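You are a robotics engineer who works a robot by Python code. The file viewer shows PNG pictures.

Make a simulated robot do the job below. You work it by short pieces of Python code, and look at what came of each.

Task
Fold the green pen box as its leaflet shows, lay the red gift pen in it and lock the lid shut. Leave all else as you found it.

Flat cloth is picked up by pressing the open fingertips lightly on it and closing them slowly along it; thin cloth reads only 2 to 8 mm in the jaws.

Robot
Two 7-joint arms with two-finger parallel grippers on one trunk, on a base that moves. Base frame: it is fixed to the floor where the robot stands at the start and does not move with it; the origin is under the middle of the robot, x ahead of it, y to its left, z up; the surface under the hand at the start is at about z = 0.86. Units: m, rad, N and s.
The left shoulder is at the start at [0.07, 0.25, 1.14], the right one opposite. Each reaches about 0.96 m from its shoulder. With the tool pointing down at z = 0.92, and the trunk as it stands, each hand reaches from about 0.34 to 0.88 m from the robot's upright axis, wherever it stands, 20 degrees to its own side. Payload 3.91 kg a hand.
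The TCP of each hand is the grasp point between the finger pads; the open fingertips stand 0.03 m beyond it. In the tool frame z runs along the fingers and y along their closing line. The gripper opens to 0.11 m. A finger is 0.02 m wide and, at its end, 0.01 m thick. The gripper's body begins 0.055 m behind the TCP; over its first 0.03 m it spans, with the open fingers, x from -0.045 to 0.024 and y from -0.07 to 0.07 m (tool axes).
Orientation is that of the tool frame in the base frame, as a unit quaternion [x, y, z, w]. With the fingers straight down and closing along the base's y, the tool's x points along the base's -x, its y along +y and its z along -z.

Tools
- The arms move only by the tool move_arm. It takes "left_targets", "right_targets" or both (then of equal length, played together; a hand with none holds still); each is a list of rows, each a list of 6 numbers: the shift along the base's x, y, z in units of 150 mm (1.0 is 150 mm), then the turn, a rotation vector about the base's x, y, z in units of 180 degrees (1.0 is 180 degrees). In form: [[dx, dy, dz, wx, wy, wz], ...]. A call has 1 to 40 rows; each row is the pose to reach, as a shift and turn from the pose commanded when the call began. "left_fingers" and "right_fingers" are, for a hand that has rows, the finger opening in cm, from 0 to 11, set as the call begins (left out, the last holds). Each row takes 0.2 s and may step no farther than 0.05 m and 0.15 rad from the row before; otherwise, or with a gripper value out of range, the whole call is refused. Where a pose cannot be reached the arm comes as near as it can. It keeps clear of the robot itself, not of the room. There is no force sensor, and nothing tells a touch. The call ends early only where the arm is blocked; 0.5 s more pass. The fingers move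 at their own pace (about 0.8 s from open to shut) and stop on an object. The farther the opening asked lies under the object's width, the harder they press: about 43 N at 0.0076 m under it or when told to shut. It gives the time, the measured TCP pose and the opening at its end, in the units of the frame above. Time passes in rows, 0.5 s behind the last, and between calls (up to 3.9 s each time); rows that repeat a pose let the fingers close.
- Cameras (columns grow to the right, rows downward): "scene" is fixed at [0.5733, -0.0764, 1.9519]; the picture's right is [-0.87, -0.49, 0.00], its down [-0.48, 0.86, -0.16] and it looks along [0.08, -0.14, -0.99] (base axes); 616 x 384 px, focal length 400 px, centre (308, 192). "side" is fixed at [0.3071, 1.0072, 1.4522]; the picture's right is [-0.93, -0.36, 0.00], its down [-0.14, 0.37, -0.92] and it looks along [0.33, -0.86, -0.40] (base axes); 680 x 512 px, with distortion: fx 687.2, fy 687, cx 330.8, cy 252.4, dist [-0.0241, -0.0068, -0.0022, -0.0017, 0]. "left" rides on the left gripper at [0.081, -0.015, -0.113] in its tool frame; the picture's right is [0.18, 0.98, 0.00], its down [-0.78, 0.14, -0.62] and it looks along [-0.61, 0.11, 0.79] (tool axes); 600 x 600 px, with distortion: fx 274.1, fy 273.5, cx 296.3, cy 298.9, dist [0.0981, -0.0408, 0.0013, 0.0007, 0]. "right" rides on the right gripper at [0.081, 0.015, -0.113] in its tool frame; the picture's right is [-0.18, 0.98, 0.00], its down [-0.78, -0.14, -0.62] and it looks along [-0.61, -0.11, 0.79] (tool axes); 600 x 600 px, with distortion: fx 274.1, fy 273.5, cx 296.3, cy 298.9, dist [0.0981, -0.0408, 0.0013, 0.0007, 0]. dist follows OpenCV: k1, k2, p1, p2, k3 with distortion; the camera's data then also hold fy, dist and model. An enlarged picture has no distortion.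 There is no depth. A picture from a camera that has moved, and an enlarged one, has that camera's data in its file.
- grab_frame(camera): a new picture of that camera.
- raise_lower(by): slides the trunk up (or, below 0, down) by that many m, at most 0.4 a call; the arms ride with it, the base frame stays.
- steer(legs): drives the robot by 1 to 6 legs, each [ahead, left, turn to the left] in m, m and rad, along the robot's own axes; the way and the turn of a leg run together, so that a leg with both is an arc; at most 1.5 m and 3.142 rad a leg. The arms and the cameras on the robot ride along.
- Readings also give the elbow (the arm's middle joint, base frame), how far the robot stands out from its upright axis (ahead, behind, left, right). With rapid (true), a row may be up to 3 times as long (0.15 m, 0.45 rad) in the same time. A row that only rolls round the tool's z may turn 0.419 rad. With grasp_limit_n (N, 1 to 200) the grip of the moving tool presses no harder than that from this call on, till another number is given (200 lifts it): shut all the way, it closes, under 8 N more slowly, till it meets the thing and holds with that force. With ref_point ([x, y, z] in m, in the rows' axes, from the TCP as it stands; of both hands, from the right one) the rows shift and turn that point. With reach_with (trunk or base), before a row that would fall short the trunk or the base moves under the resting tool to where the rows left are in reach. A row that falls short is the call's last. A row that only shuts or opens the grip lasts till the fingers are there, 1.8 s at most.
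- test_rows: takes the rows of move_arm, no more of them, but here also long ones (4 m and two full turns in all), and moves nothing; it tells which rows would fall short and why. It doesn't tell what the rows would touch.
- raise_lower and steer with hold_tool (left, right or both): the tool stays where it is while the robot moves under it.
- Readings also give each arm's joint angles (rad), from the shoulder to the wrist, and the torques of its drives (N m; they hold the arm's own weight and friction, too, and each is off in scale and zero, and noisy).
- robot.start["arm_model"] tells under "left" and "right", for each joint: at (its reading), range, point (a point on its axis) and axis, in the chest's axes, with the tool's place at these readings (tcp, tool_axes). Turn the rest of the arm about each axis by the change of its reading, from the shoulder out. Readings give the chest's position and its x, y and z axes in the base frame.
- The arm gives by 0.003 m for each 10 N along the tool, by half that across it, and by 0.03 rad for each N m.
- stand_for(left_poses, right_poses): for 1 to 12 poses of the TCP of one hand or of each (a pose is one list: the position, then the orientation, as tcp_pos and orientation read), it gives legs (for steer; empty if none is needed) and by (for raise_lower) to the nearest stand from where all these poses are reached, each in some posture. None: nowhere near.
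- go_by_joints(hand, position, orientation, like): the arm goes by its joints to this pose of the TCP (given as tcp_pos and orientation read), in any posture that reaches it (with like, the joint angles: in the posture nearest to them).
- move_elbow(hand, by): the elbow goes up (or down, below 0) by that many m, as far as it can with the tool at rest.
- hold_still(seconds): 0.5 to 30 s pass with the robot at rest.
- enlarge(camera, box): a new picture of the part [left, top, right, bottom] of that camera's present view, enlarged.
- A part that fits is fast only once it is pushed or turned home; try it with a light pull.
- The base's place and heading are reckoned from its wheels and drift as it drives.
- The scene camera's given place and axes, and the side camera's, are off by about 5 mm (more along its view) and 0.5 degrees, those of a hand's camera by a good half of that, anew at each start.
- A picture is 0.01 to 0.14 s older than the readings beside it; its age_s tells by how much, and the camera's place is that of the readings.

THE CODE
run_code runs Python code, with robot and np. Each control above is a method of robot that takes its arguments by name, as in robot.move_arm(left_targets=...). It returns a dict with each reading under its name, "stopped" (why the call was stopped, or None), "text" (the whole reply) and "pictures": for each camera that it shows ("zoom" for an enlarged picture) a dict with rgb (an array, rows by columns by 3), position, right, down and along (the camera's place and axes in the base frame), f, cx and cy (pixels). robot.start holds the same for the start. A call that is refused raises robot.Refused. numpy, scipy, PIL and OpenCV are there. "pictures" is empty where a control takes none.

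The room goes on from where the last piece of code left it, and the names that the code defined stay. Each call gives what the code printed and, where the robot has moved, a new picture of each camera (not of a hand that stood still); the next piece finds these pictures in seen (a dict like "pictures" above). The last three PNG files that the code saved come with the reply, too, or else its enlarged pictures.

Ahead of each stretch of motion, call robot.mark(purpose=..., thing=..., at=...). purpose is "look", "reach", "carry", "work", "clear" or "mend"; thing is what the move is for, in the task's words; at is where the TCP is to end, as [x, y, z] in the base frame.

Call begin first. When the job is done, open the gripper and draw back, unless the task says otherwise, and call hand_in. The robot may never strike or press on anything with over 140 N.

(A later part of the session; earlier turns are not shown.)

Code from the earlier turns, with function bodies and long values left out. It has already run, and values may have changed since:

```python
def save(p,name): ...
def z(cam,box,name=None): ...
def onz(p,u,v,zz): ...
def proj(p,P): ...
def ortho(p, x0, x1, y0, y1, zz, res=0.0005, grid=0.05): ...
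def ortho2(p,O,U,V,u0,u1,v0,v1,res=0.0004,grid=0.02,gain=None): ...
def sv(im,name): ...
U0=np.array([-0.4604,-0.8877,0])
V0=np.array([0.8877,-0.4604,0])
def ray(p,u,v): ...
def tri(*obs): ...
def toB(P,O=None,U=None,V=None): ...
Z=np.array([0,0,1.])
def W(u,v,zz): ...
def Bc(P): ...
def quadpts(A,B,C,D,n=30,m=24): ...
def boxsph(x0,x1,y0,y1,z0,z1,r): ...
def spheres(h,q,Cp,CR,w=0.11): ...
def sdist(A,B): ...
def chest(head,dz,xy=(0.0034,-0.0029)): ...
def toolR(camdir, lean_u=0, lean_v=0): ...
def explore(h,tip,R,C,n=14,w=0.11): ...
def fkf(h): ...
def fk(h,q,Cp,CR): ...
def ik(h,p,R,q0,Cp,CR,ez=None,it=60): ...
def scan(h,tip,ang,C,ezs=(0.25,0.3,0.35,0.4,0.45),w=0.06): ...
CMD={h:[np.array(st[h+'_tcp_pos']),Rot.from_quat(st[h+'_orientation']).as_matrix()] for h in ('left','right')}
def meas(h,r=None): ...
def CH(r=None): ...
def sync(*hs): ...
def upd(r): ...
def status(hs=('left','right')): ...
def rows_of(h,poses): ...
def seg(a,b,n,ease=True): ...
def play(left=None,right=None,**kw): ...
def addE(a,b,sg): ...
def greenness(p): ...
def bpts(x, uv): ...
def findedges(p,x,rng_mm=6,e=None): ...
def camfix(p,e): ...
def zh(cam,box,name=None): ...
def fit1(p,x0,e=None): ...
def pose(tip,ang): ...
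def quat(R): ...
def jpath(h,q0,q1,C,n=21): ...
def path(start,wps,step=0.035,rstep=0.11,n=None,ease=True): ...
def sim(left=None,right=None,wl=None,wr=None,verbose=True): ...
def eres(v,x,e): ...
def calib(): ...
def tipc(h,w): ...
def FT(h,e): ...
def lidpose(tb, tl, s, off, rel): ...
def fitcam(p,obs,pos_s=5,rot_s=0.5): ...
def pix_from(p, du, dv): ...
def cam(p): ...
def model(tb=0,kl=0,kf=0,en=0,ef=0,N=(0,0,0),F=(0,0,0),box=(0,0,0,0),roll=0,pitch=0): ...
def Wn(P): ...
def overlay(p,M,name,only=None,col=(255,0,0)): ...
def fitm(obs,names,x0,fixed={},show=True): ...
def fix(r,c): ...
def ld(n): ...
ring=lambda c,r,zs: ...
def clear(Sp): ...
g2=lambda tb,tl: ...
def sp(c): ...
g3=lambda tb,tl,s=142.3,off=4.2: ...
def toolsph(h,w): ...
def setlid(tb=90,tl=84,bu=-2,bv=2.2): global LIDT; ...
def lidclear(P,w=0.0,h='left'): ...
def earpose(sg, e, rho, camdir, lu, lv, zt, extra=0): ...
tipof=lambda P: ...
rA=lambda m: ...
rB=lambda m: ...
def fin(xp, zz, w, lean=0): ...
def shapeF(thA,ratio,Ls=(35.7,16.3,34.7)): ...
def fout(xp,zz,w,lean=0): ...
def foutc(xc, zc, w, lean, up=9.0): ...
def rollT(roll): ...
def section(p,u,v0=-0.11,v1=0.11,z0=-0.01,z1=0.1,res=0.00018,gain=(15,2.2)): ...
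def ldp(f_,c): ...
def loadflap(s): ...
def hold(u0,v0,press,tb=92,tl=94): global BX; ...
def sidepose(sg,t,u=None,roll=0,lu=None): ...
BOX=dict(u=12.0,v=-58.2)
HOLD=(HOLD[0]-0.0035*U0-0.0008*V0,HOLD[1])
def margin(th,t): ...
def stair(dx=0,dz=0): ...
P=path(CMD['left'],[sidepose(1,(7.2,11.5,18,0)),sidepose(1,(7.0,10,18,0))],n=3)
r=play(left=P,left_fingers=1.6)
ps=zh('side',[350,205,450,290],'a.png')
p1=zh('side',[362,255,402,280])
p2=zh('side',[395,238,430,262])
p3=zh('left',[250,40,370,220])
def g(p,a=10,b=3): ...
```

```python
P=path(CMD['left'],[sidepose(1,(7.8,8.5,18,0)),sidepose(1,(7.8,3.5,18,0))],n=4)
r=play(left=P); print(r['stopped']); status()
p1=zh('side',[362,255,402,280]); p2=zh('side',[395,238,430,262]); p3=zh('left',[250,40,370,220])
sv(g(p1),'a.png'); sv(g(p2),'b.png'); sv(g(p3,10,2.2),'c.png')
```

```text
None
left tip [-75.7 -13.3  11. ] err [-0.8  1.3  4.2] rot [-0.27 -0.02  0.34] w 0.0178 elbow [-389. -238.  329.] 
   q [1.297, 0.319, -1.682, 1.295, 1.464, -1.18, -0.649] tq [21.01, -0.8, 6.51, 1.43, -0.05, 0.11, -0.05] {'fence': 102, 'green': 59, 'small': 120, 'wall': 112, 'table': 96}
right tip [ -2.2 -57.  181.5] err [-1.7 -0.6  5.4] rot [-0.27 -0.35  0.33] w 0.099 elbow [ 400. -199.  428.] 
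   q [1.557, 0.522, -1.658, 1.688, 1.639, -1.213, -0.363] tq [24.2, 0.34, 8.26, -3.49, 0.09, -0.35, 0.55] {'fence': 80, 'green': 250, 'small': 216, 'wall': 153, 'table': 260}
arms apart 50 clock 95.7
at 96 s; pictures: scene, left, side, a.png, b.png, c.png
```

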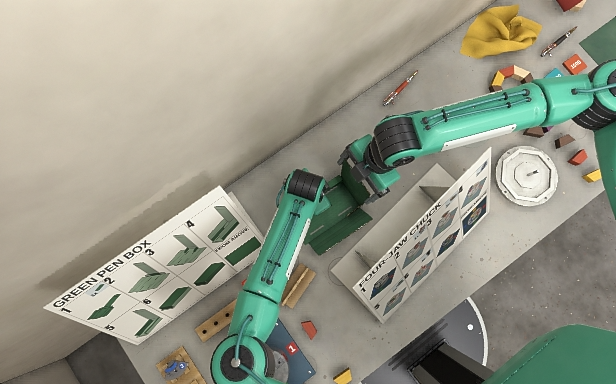

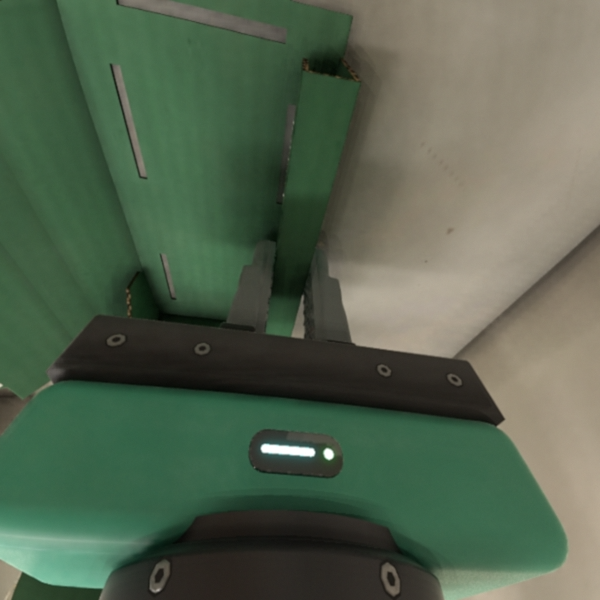

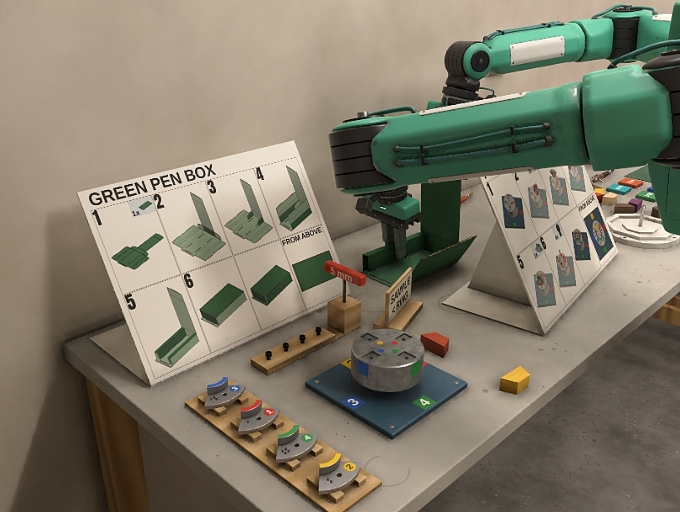

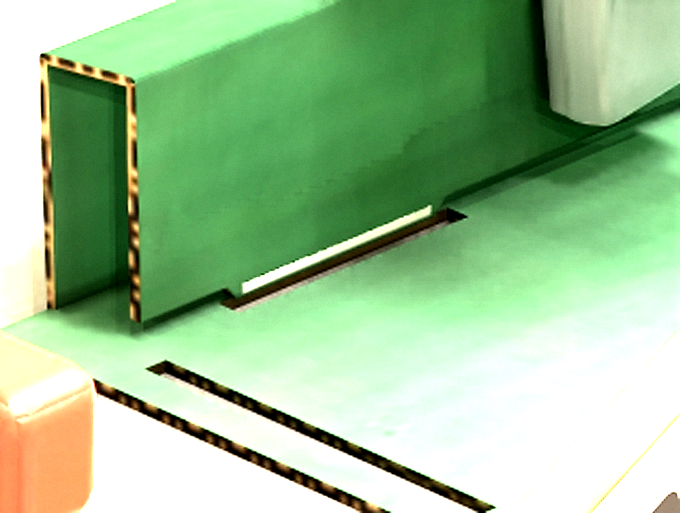

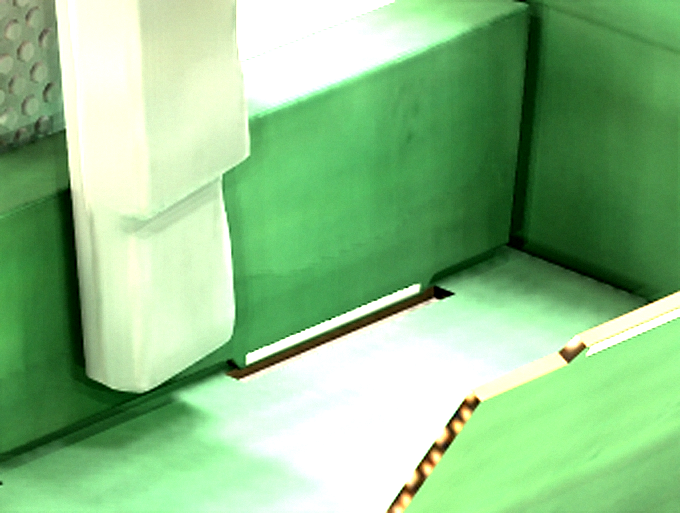

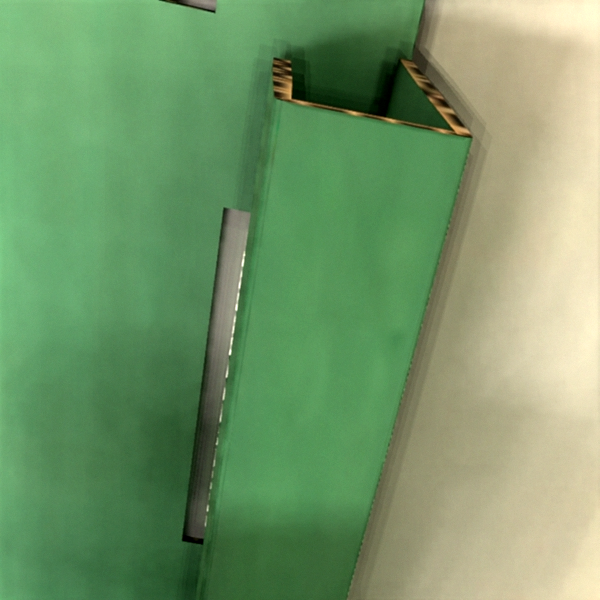

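```python
P=path(CMD['left'],[sidepose(1,(9.8,3.5,18,0)),sidepose(1,(10.0,1.5,18,0))],n=4)
r=play(left=P); print(r['stopped']); status()
p1=zh('side',[362,255,402,280]); p2=zh('side',[395,238,430,262]); p3=zh('left',[250,40,370,220])
sv(g(p1),'a.png'); sv(g(p2),'b.png'); sv(g(p3,10,2.2),'c.png')
```

```text
None
left tip [-74.  -15.4   9.2] err [0.7 1.3 4.4] rot [-0.53 -0.05  0.19] w 0.0177 elbow [-392. -243.  328.] 
   q [1.293, 0.325, -1.684, 1.304, 1.459, -1.175, -0.646] tq [20.32, -0.41, 5.12, 1.75, 0.21, 0.02, -0.02] {'fence': 102, 'green': 58, 'small': 116, 'wall': 114, 'table': 93}
right tip [ -2.1 -56.9 181.5] err [-1.7 -0.5  5.4] rot [-0.27 -0.35  0.33] w 0.099 elbow [ 398. -200.  430.] 
   q [1.559, 0.522, -1.658, 1.688, 1.639, -1.213, -0.363] tq [23.71, 0.79, 8.6, -3.38, 0.06, -0.27, 0.46] {'fence': 80, 'green': 250, 'small': 216, 'wall': 152, 'table': 261}
arms apart 51 clock 96.8
at 97 s; pictures: scene, side, a.png, b.png, c.png
```

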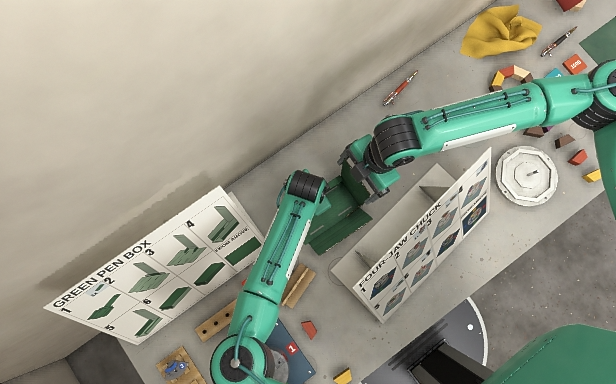

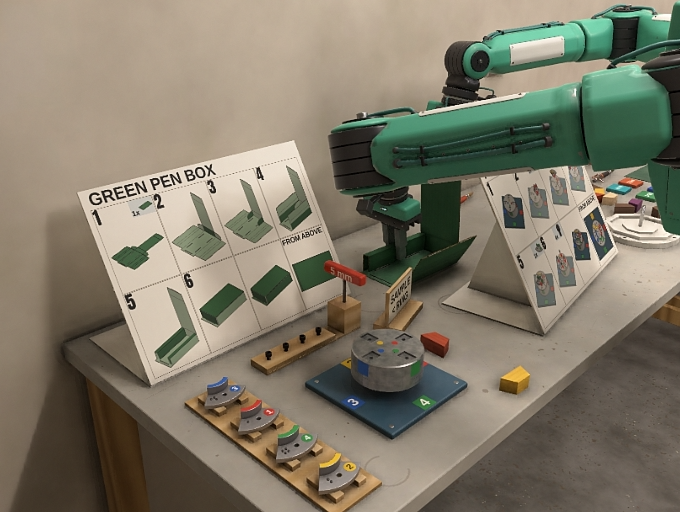

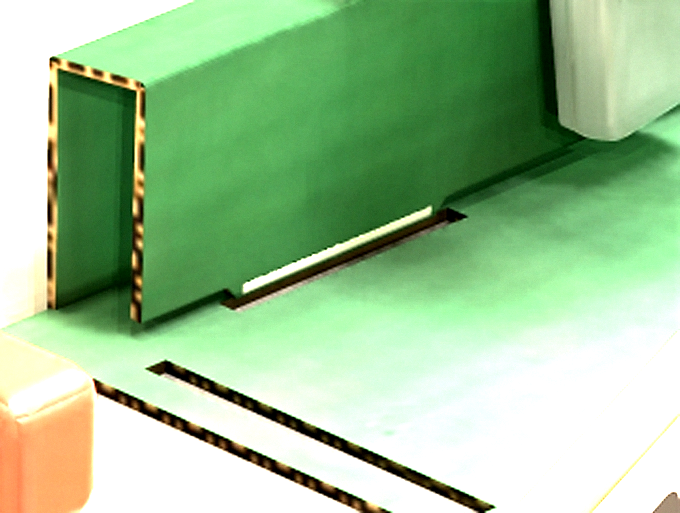

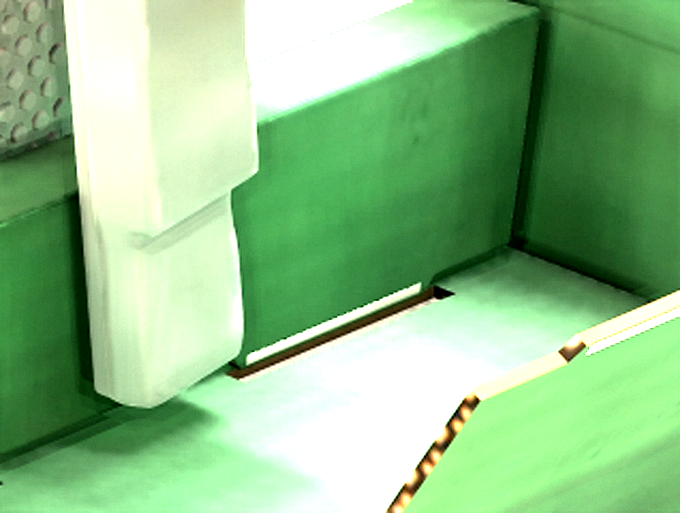

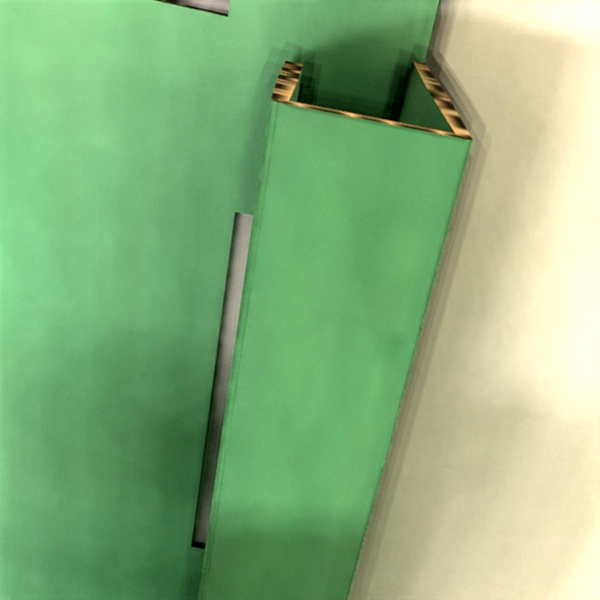

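```python
P=path(CMD['left'],[sidepose(1,(9.2,6.5,18,0))],n=2)
r=play(left=P); print(r['stopped']); status()
p1=zh('side',[362,255,402,280]); p2=zh('side',[395,238,430,262]); p3=zh('left',[250,40,370,220])
sv(g(p1),'a.png'); sv(g(p2),'b.png'); sv(g(p3,10,2.2),'c.png')
```

```text
None
left tip [-74.1 -15.9   9. ] err [ 0.8  0.2 -0.8] rot [-0.23  0.13  0.17] w 0.0174 elbow [-392. -243.  328.] 
   q [1.293, 0.325, -1.682, 1.306, 1.461, -1.18, -0.646] tq [28.18, 0.71, 8.84, 2.32, 0.15, -0.15, 0.05] {'fence': 103, 'green': 58, 'small': 117, 'wall': 114, 'table': 94}
right tip [ -2.2 -56.6 181.7] err [-1.7 -0.   5.6] rot [-0.05 -0.08  0.48] w 0.099 elbow [ 398. -200.  430.] 
   q [1.559, 0.522, -1.656, 1.688, 1.641, -1.215, -0.363] tq [23.56, 0.87, 8.13, -3.08, -0.02, -0.33, 0.49] {'fence': 81, 'green': 249, 'small': 216, 'wall': 152, 'table': 262}
arms apart 51 clock 97.3
at 97 s; pictures: scene, side, a.png, b.png, c.png
```

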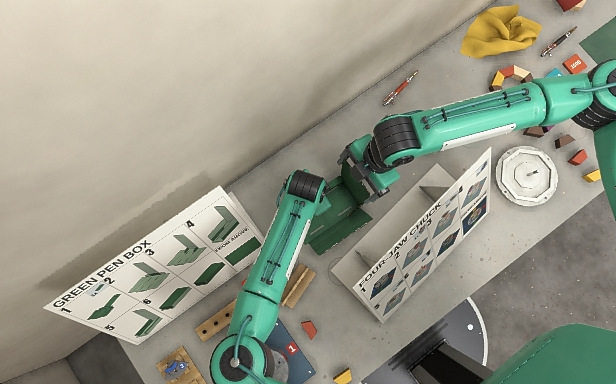

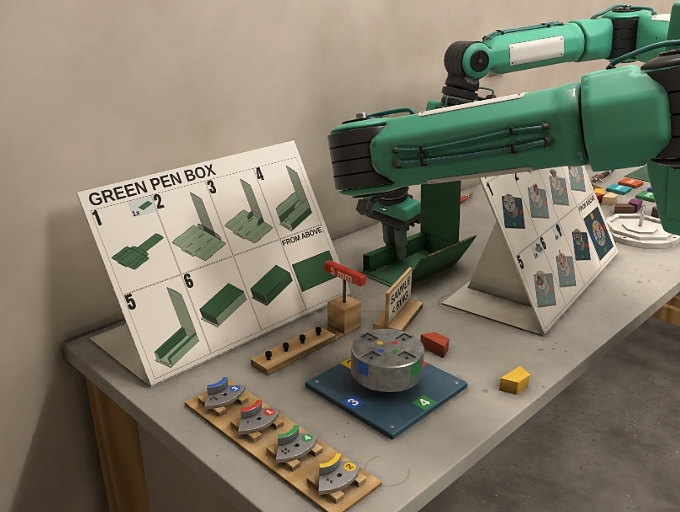

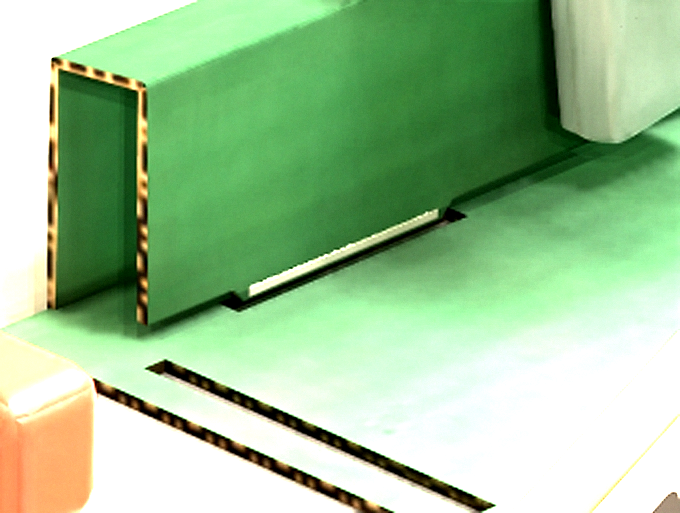

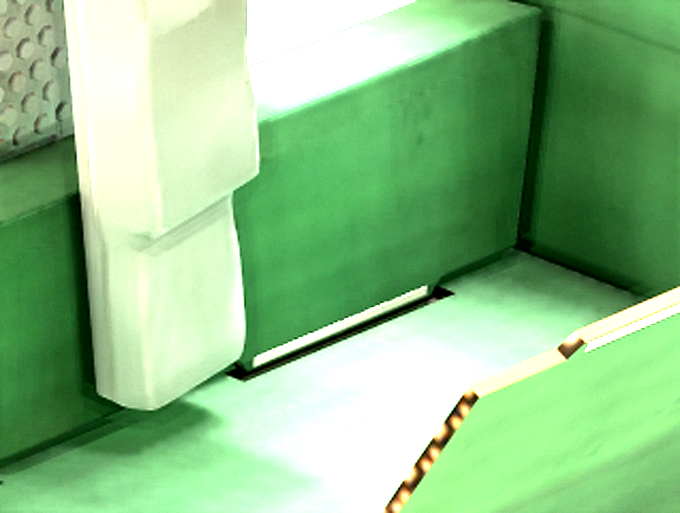

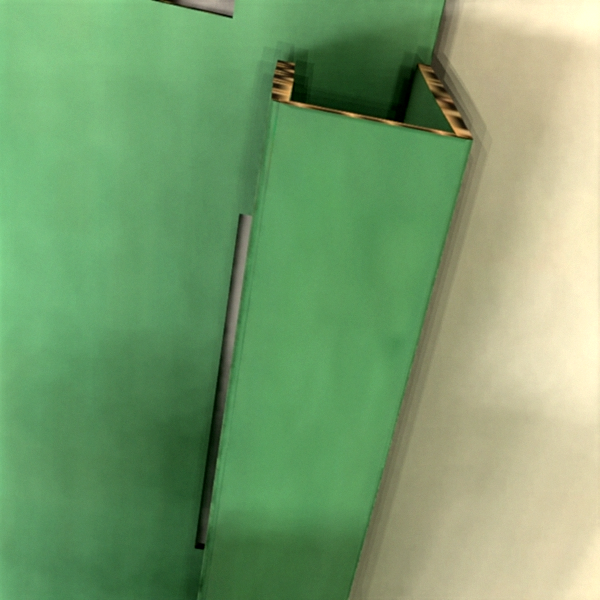

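```python
P=path(CMD['left'],[sidepose(1,(10.1,-1.0,18,0))],n=4)
r=play(left=P); print(r['stopped']); status()
p1=zh('side',[362,255,402,280]); p2=zh('side',[395,238,430,262]); p3=zh('left',[250,40,370,220])
sv(g(p1),'a.png'); sv(g(p2),'b.png'); sv(g(p3,10,2.2),'c.png')
```

```text
None
left tip [-74.7 -15.3   9. ] err [0.1 1.6 6.7] rot [-0.52 -0.04  0.35] w 0.0178 elbow [-390. -242.  326.] 
   q [1.288, 0.323, -1.681, 1.302, 1.454, -1.175, -0.644] tq [19.87, 0.38, 5.12, 1.05, 0.11, -0.03, -0.03] {'fence': 101, 'green': 59, 'small': 116, 'wall': 114, 'table': 91}
right tip [ -2.1 -56.9 181.6] err [-1.7 -0.3  5.5] rot [-0.08 -0.23  0.36] w 0.099 elbow [ 401. -200.  429.] 
   q [1.557, 0.522, -1.658, 1.688, 1.639, -1.213, -0.363] tq [23.82, 0.25, 8.48, -3.14, 0.19, -0.35, 0.45] {'fence': 80, 'green': 251, 'small': 217, 'wall': 152, 'table': 260}
arms apart 50 clock 98.5
at 99 s; pictures: scene, side, a.png, b.png, c.png
```

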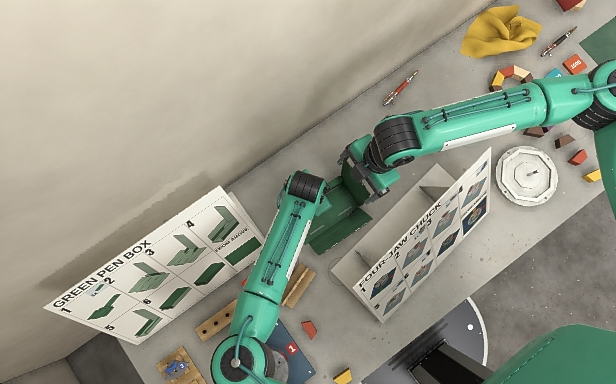

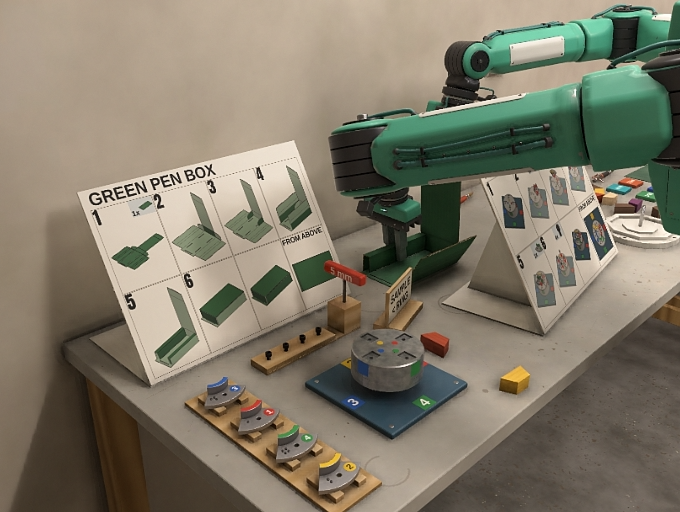

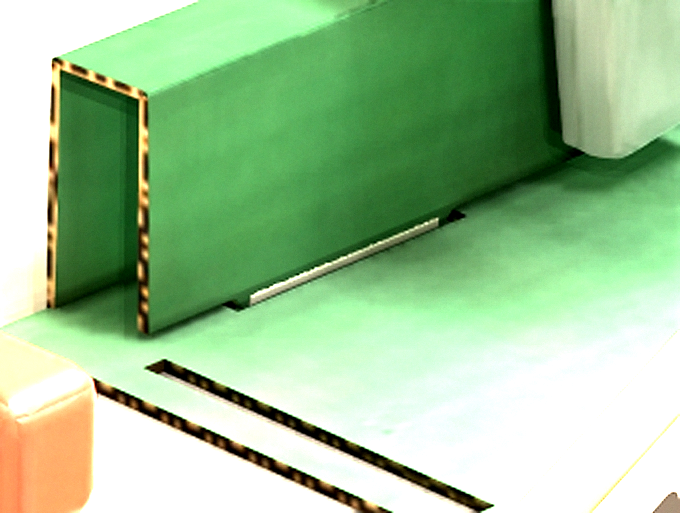

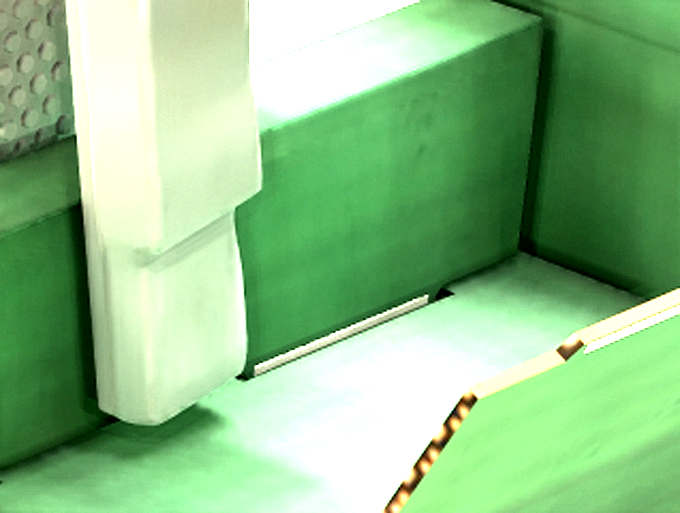

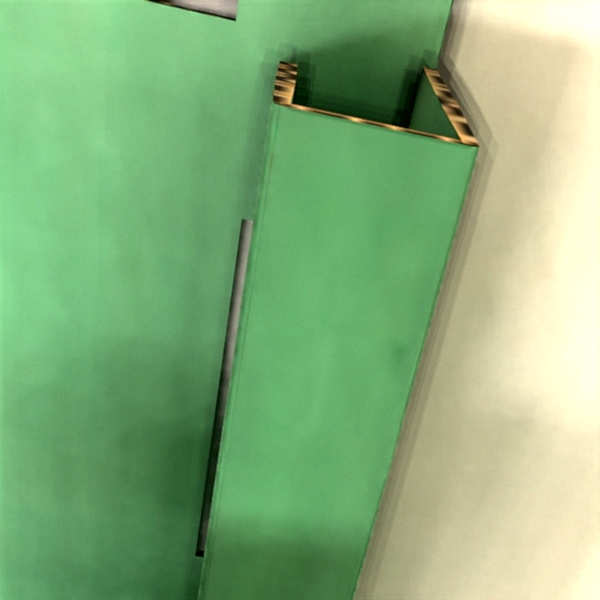

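```python
ps=zh('side',[360,252,392,276])
sv(section(ps,BOX['u']-173,-0.04,0.01,-0.01,0.045,res=0.00007),'a.png')
p1=zh('side',[372,262,392,277]); sv(g(p1),'b.png')
p2=zh('side',[75,270,235,395]); sv(np.asarray(p2['rgb']),'c.png')
```

```text
at 99 s; pictures: a.png, b.png, c.png
```

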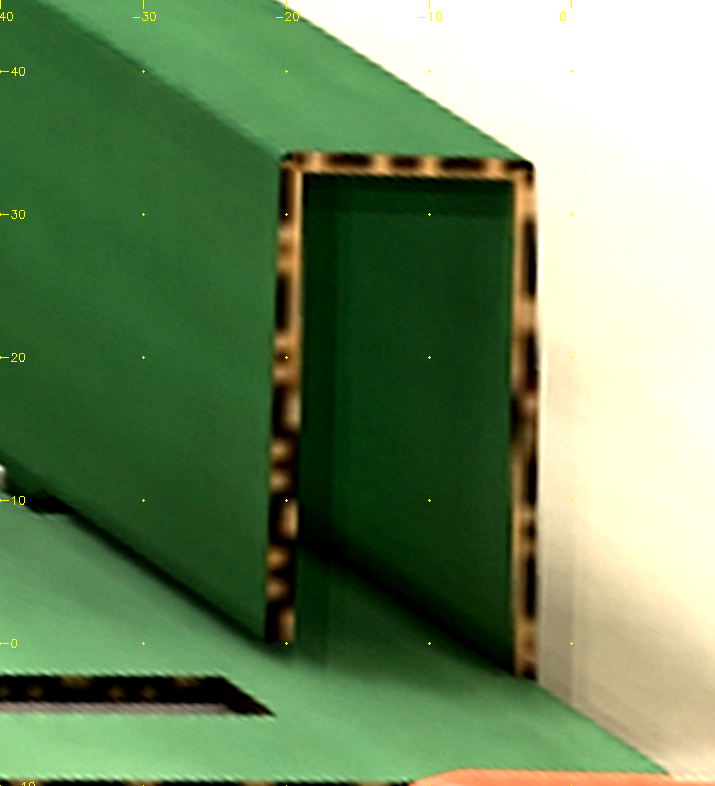

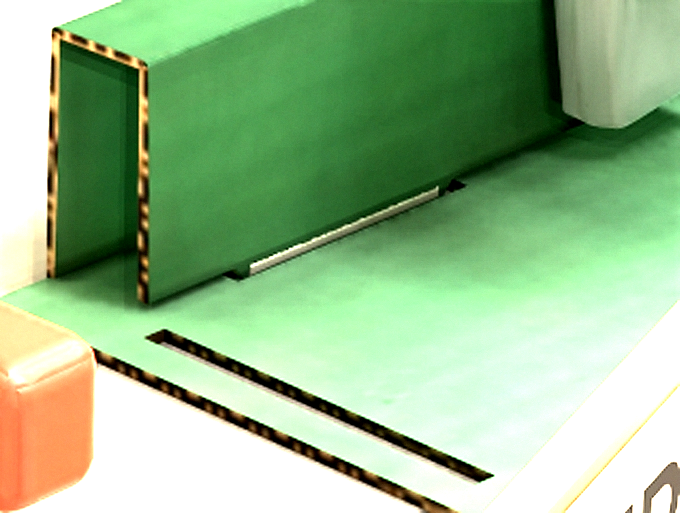

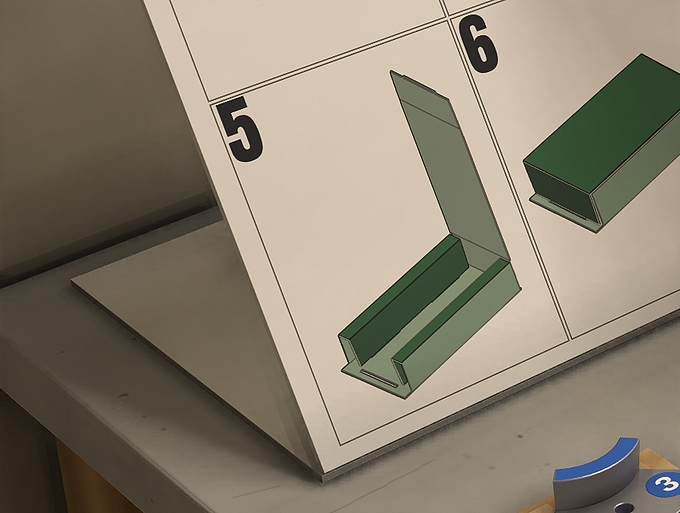

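```python
P=path(CMD['left'],[sidepose(1,(10.3,-4.0,18,0))],n=3)
r=play(left=P); print(r['stopped']); status()
ps=zh('side',[360,252,392,276])
sv(section(ps,BOX['u']-173,-0.04,0.01,-0.01,0.045,res=0.00007),'c.png')
p1=zh('side',[362,255,402,280]); p2=zh('side',[395,238,430,262])
sv(g(p1),'a.png'); sv(g(p2),'b.png')
```

```text
None
left tip [-74.8 -15.8   5.2] err [0.1 1.2 5.9] rot [-0.4  -0.23  0.46] w 0.0178 elbow [-391. -244.  323.] 
   q [1.283, 0.323, -1.682, 1.3, 1.449, -1.169, -0.646] tq [20.34, 0.31, 4.44, 1.61, 0.27, -0.22, 0.06] {'fence': 101, 'green': 59, 'small': 114, 'wall': 114, 'table': 87}
right tip [ -2.1 -56.7 181.6] err [-1.5 -0.2  5.5] rot [ 0.08 -0.27  0.36] w 0.099 elbow [ 401. -200.  429.] 
   q [1.557, 0.522, -1.656, 1.686, 1.641, -1.213, -0.363] tq [23.44, 0.63, 8.27, -2.94, 0.2, -0.41, 0.46] {'fence': 81, 'green': 251, 'small': 217, 'wall': 152, 'table': 261}
arms apart 50 clock 99.4
at 99 s; pictures: scene, left, side, c.png, a.png, b.png
```

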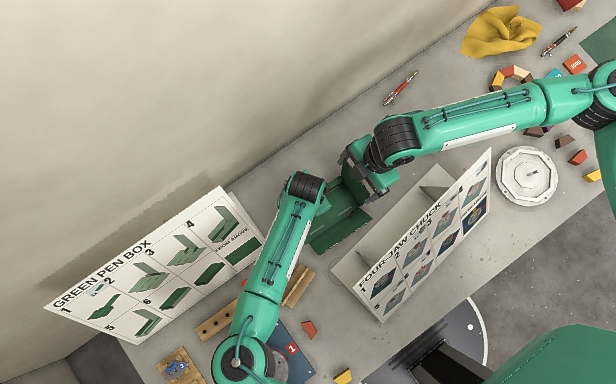

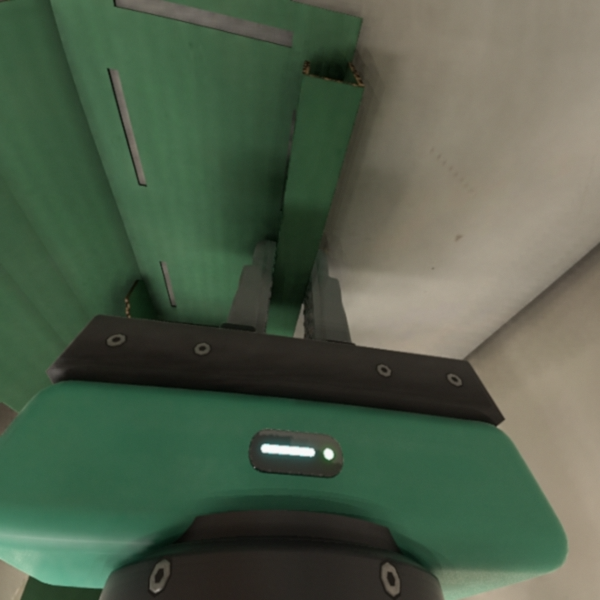

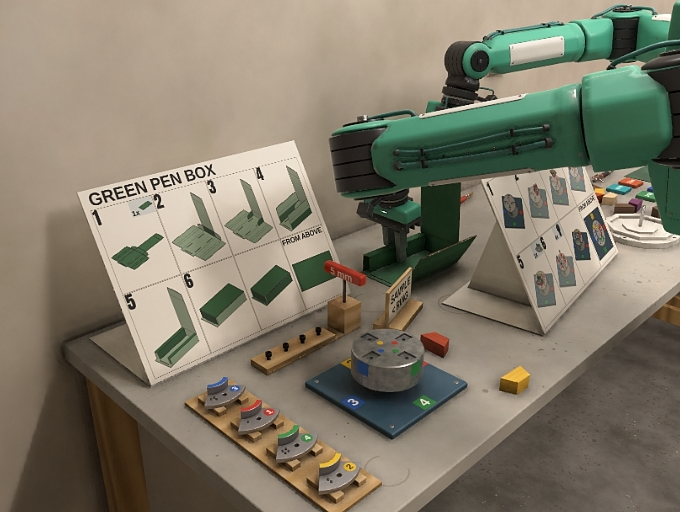

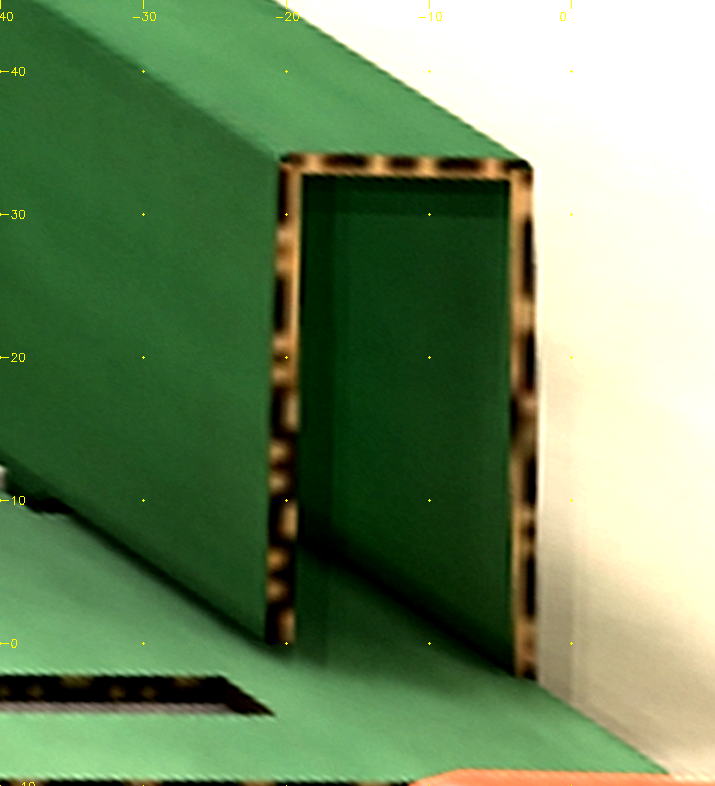

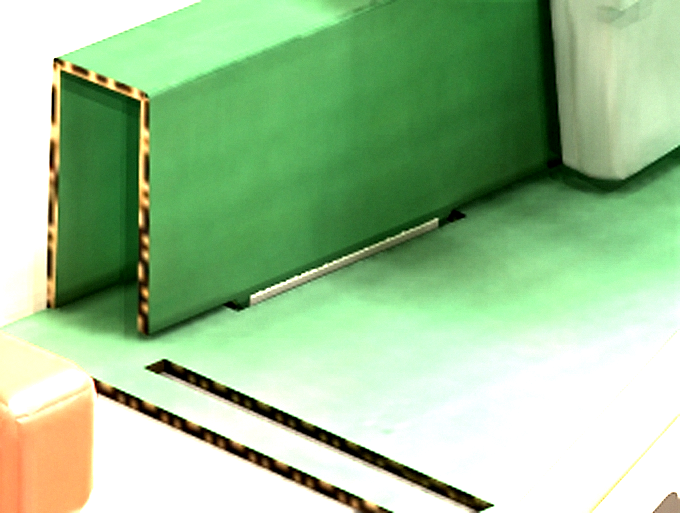

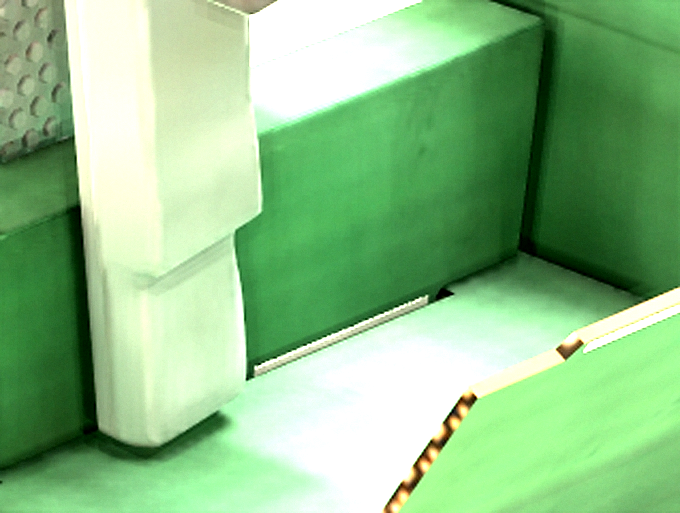

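```python
P=path(CMD['left'],[sidepose(1,(9.3,4.0,18,0))],n=2)
robot.mark(purpose='clear',thing='far side wall of the green pen box',at=[float(x) for x in P[-1][0]])
r=play(left=[CMD['left']]+P,left_fingers=2.3); print(r['stopped']); status()
ps=zh('side',[360,252,392,276])
sv(section(ps,BOX['u']-173,-0.04,0.01,-0.01,0.045,res=0.00007),'c.png')
p1=zh('side',[362,255,402,280]); p2=zh('side',[395,238,430,262])
sv(g(p1),'a.png'); sv(g(p2),'b.png')
```

```text
None
left tip [-74.4 -16.    6.9] err [ 0.6  0.2 -0.4] rot [-0.02 -0.02  0.01] w 0.023 elbow [-390. -242.  326.] 
   q [1.29, 0.323, -1.679, 1.304, 1.456, -1.185, -0.649] tq [26.34, 0.41, 8.7, 2.79, 0.14, 0.18, 0.25] {'fence': 102, 'green': 59, 'small': 118, 'wall': 113, 'table': 93}
right tip [ -2.4 -56.7 182. ] err [-1.9 -0.2  5.9] rot [-0.19 -0.3   0.44] w 0.099 elbow [ 402. -201.  429.] 
   q [1.559, 0.522, -1.658, 1.688, 1.639, -1.215, -0.361] tq [22.79, 0.95, 8.15, -2.85, 0.1, -0.16, 0.49] {'fence': 81, 'green': 251, 'small': 218, 'wall': 151, 'table': 261}
arms apart 50 clock 100.6
at 101 s; pictures: scene, left, side, c.png, a.png, b.png
```

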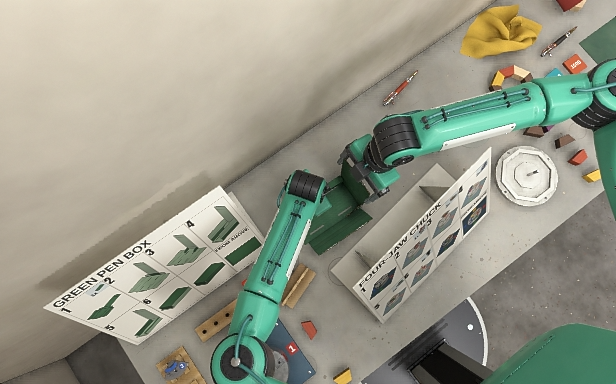

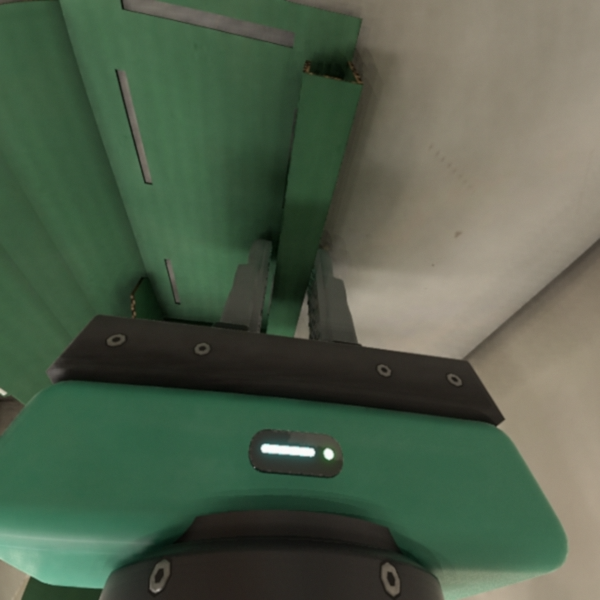

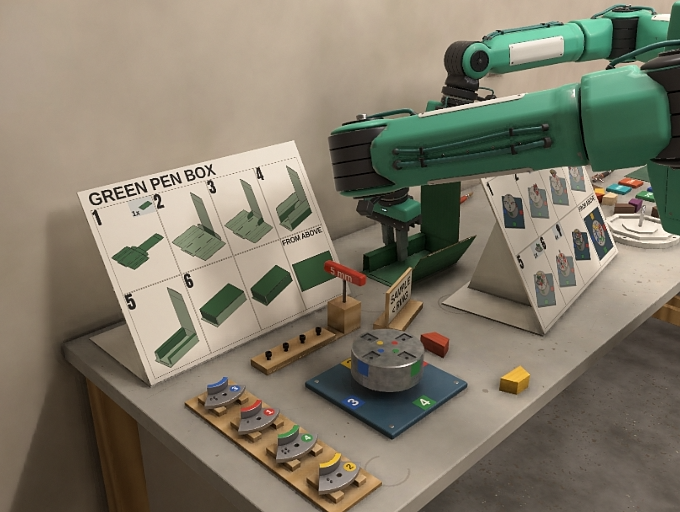

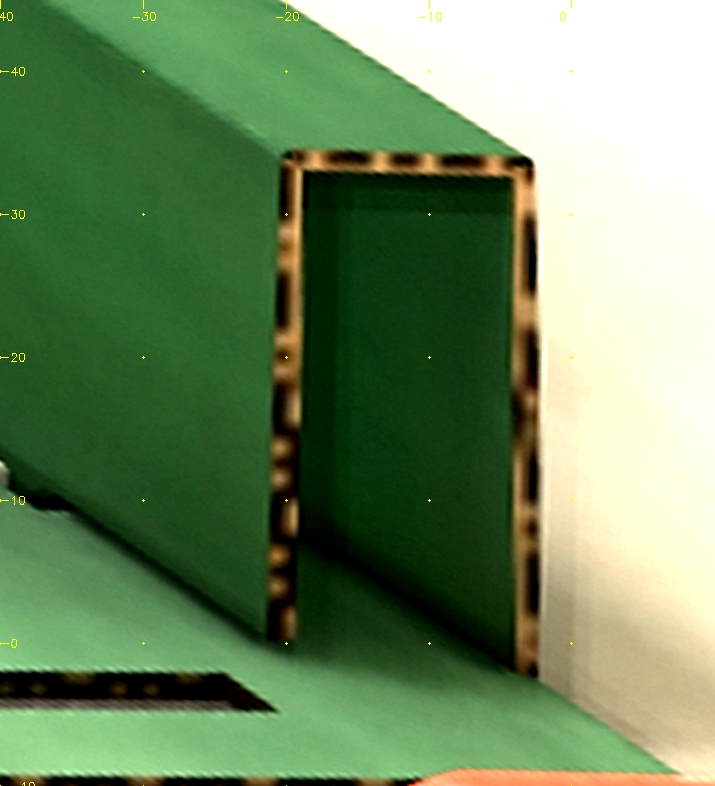

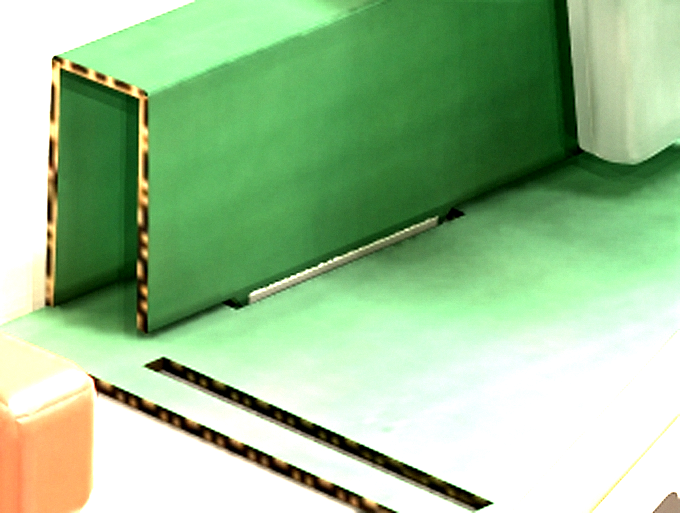

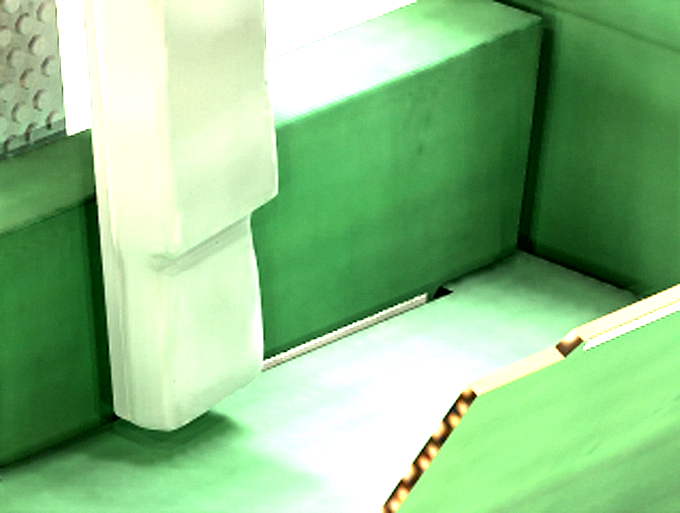

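```python
print(Bc(HOLD[0]),Bc(hold(11.5,-56.6,6.5,92,92)[0]),Bc(CMD['right'][0]))
old=dict(BOX); VN=-12.0
up=sidepose(1,(9.3,45,50,0))
BOX['v']=VN
st=sidepose(-1,fin(-62,67,50))
def shift(P,du=0,dv=0,dz=0): return (P[0]+(U0*du+V0*dv+Z*dz)/1000,P[1])
PL=path(CMD['left'],[up,shift(up,0,-25,48),shift(st,0,35,33),shift(st,0,4,22),st],step=0.03)
n=len(PL)
Hn=shift(HOLD,0,VN+56.6,0)
i0=3
PR=[shift(HOLD,0,0,3),shift(HOLD,0,0,6),shift(HOLD,0,0,6)]+path(shift(HOLD,0,0,6),[shift(Hn,0,0,6)],n=n-i0-1)+[Hn]
for a,b in zip(PL,PR): print(Bc(a[0]+0.03*a[1][:,2]).round(),Bc(b[0]+0.03*b[1][:,2]).round())
sim(left=PL,right=PR,wl=0.05)
CAPN=[(-47,69),(-28,75),(-10,78.5),(8,79.3),(21,78.3),(29.5,77.2)]
sim(left=PL+path(st,[sidepose(-1,fin(x,zz,50)) for x,zz in CAPN+[(21,64),(20,44),(24,15)]],step=0.015),right=PR,wl=0.05)
BOX.update(old)
```

```text
[  7.7966 -56.5988 204.8818] [  7.7966 -56.5988 204.8818] [  7.7966 -56.5988 204.8818]
[-75. -16.  26.] [ -0. -57. 179.]
[-75. -16.  48.] [ -0. -57. 182.]
[-75. -24.  77.] [ -0. -57. 182.]
[-75. -42.  97.] [ -0. -49. 182.]
[-75. -69. 101.] [ -0. -40. 182.]
[ -75. -101.  103.] [ -0. -29. 182.]
[ -75. -130.  101.] [ -0. -19. 182.]
[ -75. -146.   89.] [ -0. -12. 182.]
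[ -75. -149.   70.] [ -0. -12. 176.]
9 rows {('l', 'fence'): (28, 8), ('l', 'green'): (62, 0), ('l', 'small'): (92, 8), ('l', 'wall'): (110, 0), ('l', 'table'): (107, 0), ('r', 'fence'): (82, 0), ('r', 'green'): (250, 8), ('r', 'small'): (218, 0), ('r', 'wall'): (104, 7), ('r', 'table'): (253, 8), 'arms': (36, 2)} {'left': (array([ 1.36,  0.5 , -1.7 ,  1.84,  1.37, -1.25, -0.28]), array([-455., -264.,  356.])), 'right': (array([ 1.54,  0.47, -1.65,  1.51,  1.68, -1.23, -0.49]), array([ 381., -193.,  423.]))}
22 rows {('l', 'fence'): (28, 8), ('l', 'green'): (62, 0), ('l', 'small'): (83, 21), ('l', 'wall'): (110, 0), ('l', 'table'): (100, 21), ('r', 'fence'): (82, 0), ('r', 'green'): (250, 8), ('r', 'small'): (218, 0), ('r', 'wall'): (104, 7), ('r', 'table'): (253, 8), 'arms': (35, 14)} {'left': (array([ 1.3 ,  0.39, -1.7 ,  1.48,  1.41, -1.18, -0.52]), array([-415., -250.,  332.])), 'right': (array([ 1.54,  0.47, -1.65,  1.51,  1.68, -1.23, -0.49]), array([ 381., -193.,  423.]))}
at 101 s; pictures: none, as the robot has not moved
```

```python
BOX['v']=VN
PL=path(CMD['left'],[up,shift(up,0,-25,48),shift(st,0,32,33),shift(st,0,2,22),st],step=0.026)
n=len(PL); i0=3
PR=[shift(HOLD,0,0,3),shift(HOLD,0,0,6),shift(HOLD,0,0,6)]+path(shift(HOLD,0,0,6),[shift(Hn,0,0,6)],n=n-i0-2)+[shift(Hn,0,0,3),Hn]
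for a,b in zip(PL,PR): print(Bc(a[0]+0.03*a[1][:,2]).round(),Bc(b[0]+0.03*b[1][:,2]).round())
robot.mark(purpose='reach',thing='near side wall of the green pen box',at=[float(x) for x in st[0]])
r=play(left=PL,right=PR,left_fingers=5.0); print(r['stopped']); HOLD=Hn; status()
ps=zh('side',[330,200,450,290],'a.png')
pl=zh('left',[150,0,560,400],'b.png')
```

```text
[-75. -16.  24.] [ -0. -57. 179.]
[-75. -16.  44.] [ -0. -57. 182.]
[-75. -21.  69.] [ -0. -57. 182.]
[-75. -35.  93.] [ -0. -49. 182.]
[-75. -55.  99.] [ -0. -40. 182.]
[-75. -83. 102.] [ -0. -29. 182.]
[ -75. -111.  103.] [ -0. -19. 182.]
[ -75. -137.   99.] [ -0. -12. 182.]
[ -75. -148.   88.] [ -0. -12. 179.]
[ -75. -149.   70.] [ -0. -12. 176.]
None
left tip [ -74.5 -148.1   70.8] err [0.4 0.7 0.5] rot [-0.08  0.08  0.01] w 0.0495 elbow [-457. -265.  356.] 
   q [1.363, 0.503, -1.709, 1.845, 1.37, -1.241, -0.276] tq [22.34, 0.28, 9.22, 2.86, 0.09, 0.36, 0.11] {'fence': 26, 'green': 175, 'small': 94, 'wall': 245, 'table': 154}
right tip [ -3.  -12.4 182. ] err [-2.3 -0.4  5.9] rot [ 0.26 -0.26 -0.04] w 0.099 elbow [ 385. -196.  422.] 
   q [1.539, 0.476, -1.63, 1.529, 1.67, -1.239, -0.473] tq [25.24, 1.02, 7.88, -4.39, -1.0, -0.15, 0.43] {'fence': 86, 'green': 248, 'small': 230, 'wall': 107, 'table': 261}
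arms apart 62 clock 103.1
at 103 s; pictures: scene, right, left, side, a.png, b.png
```

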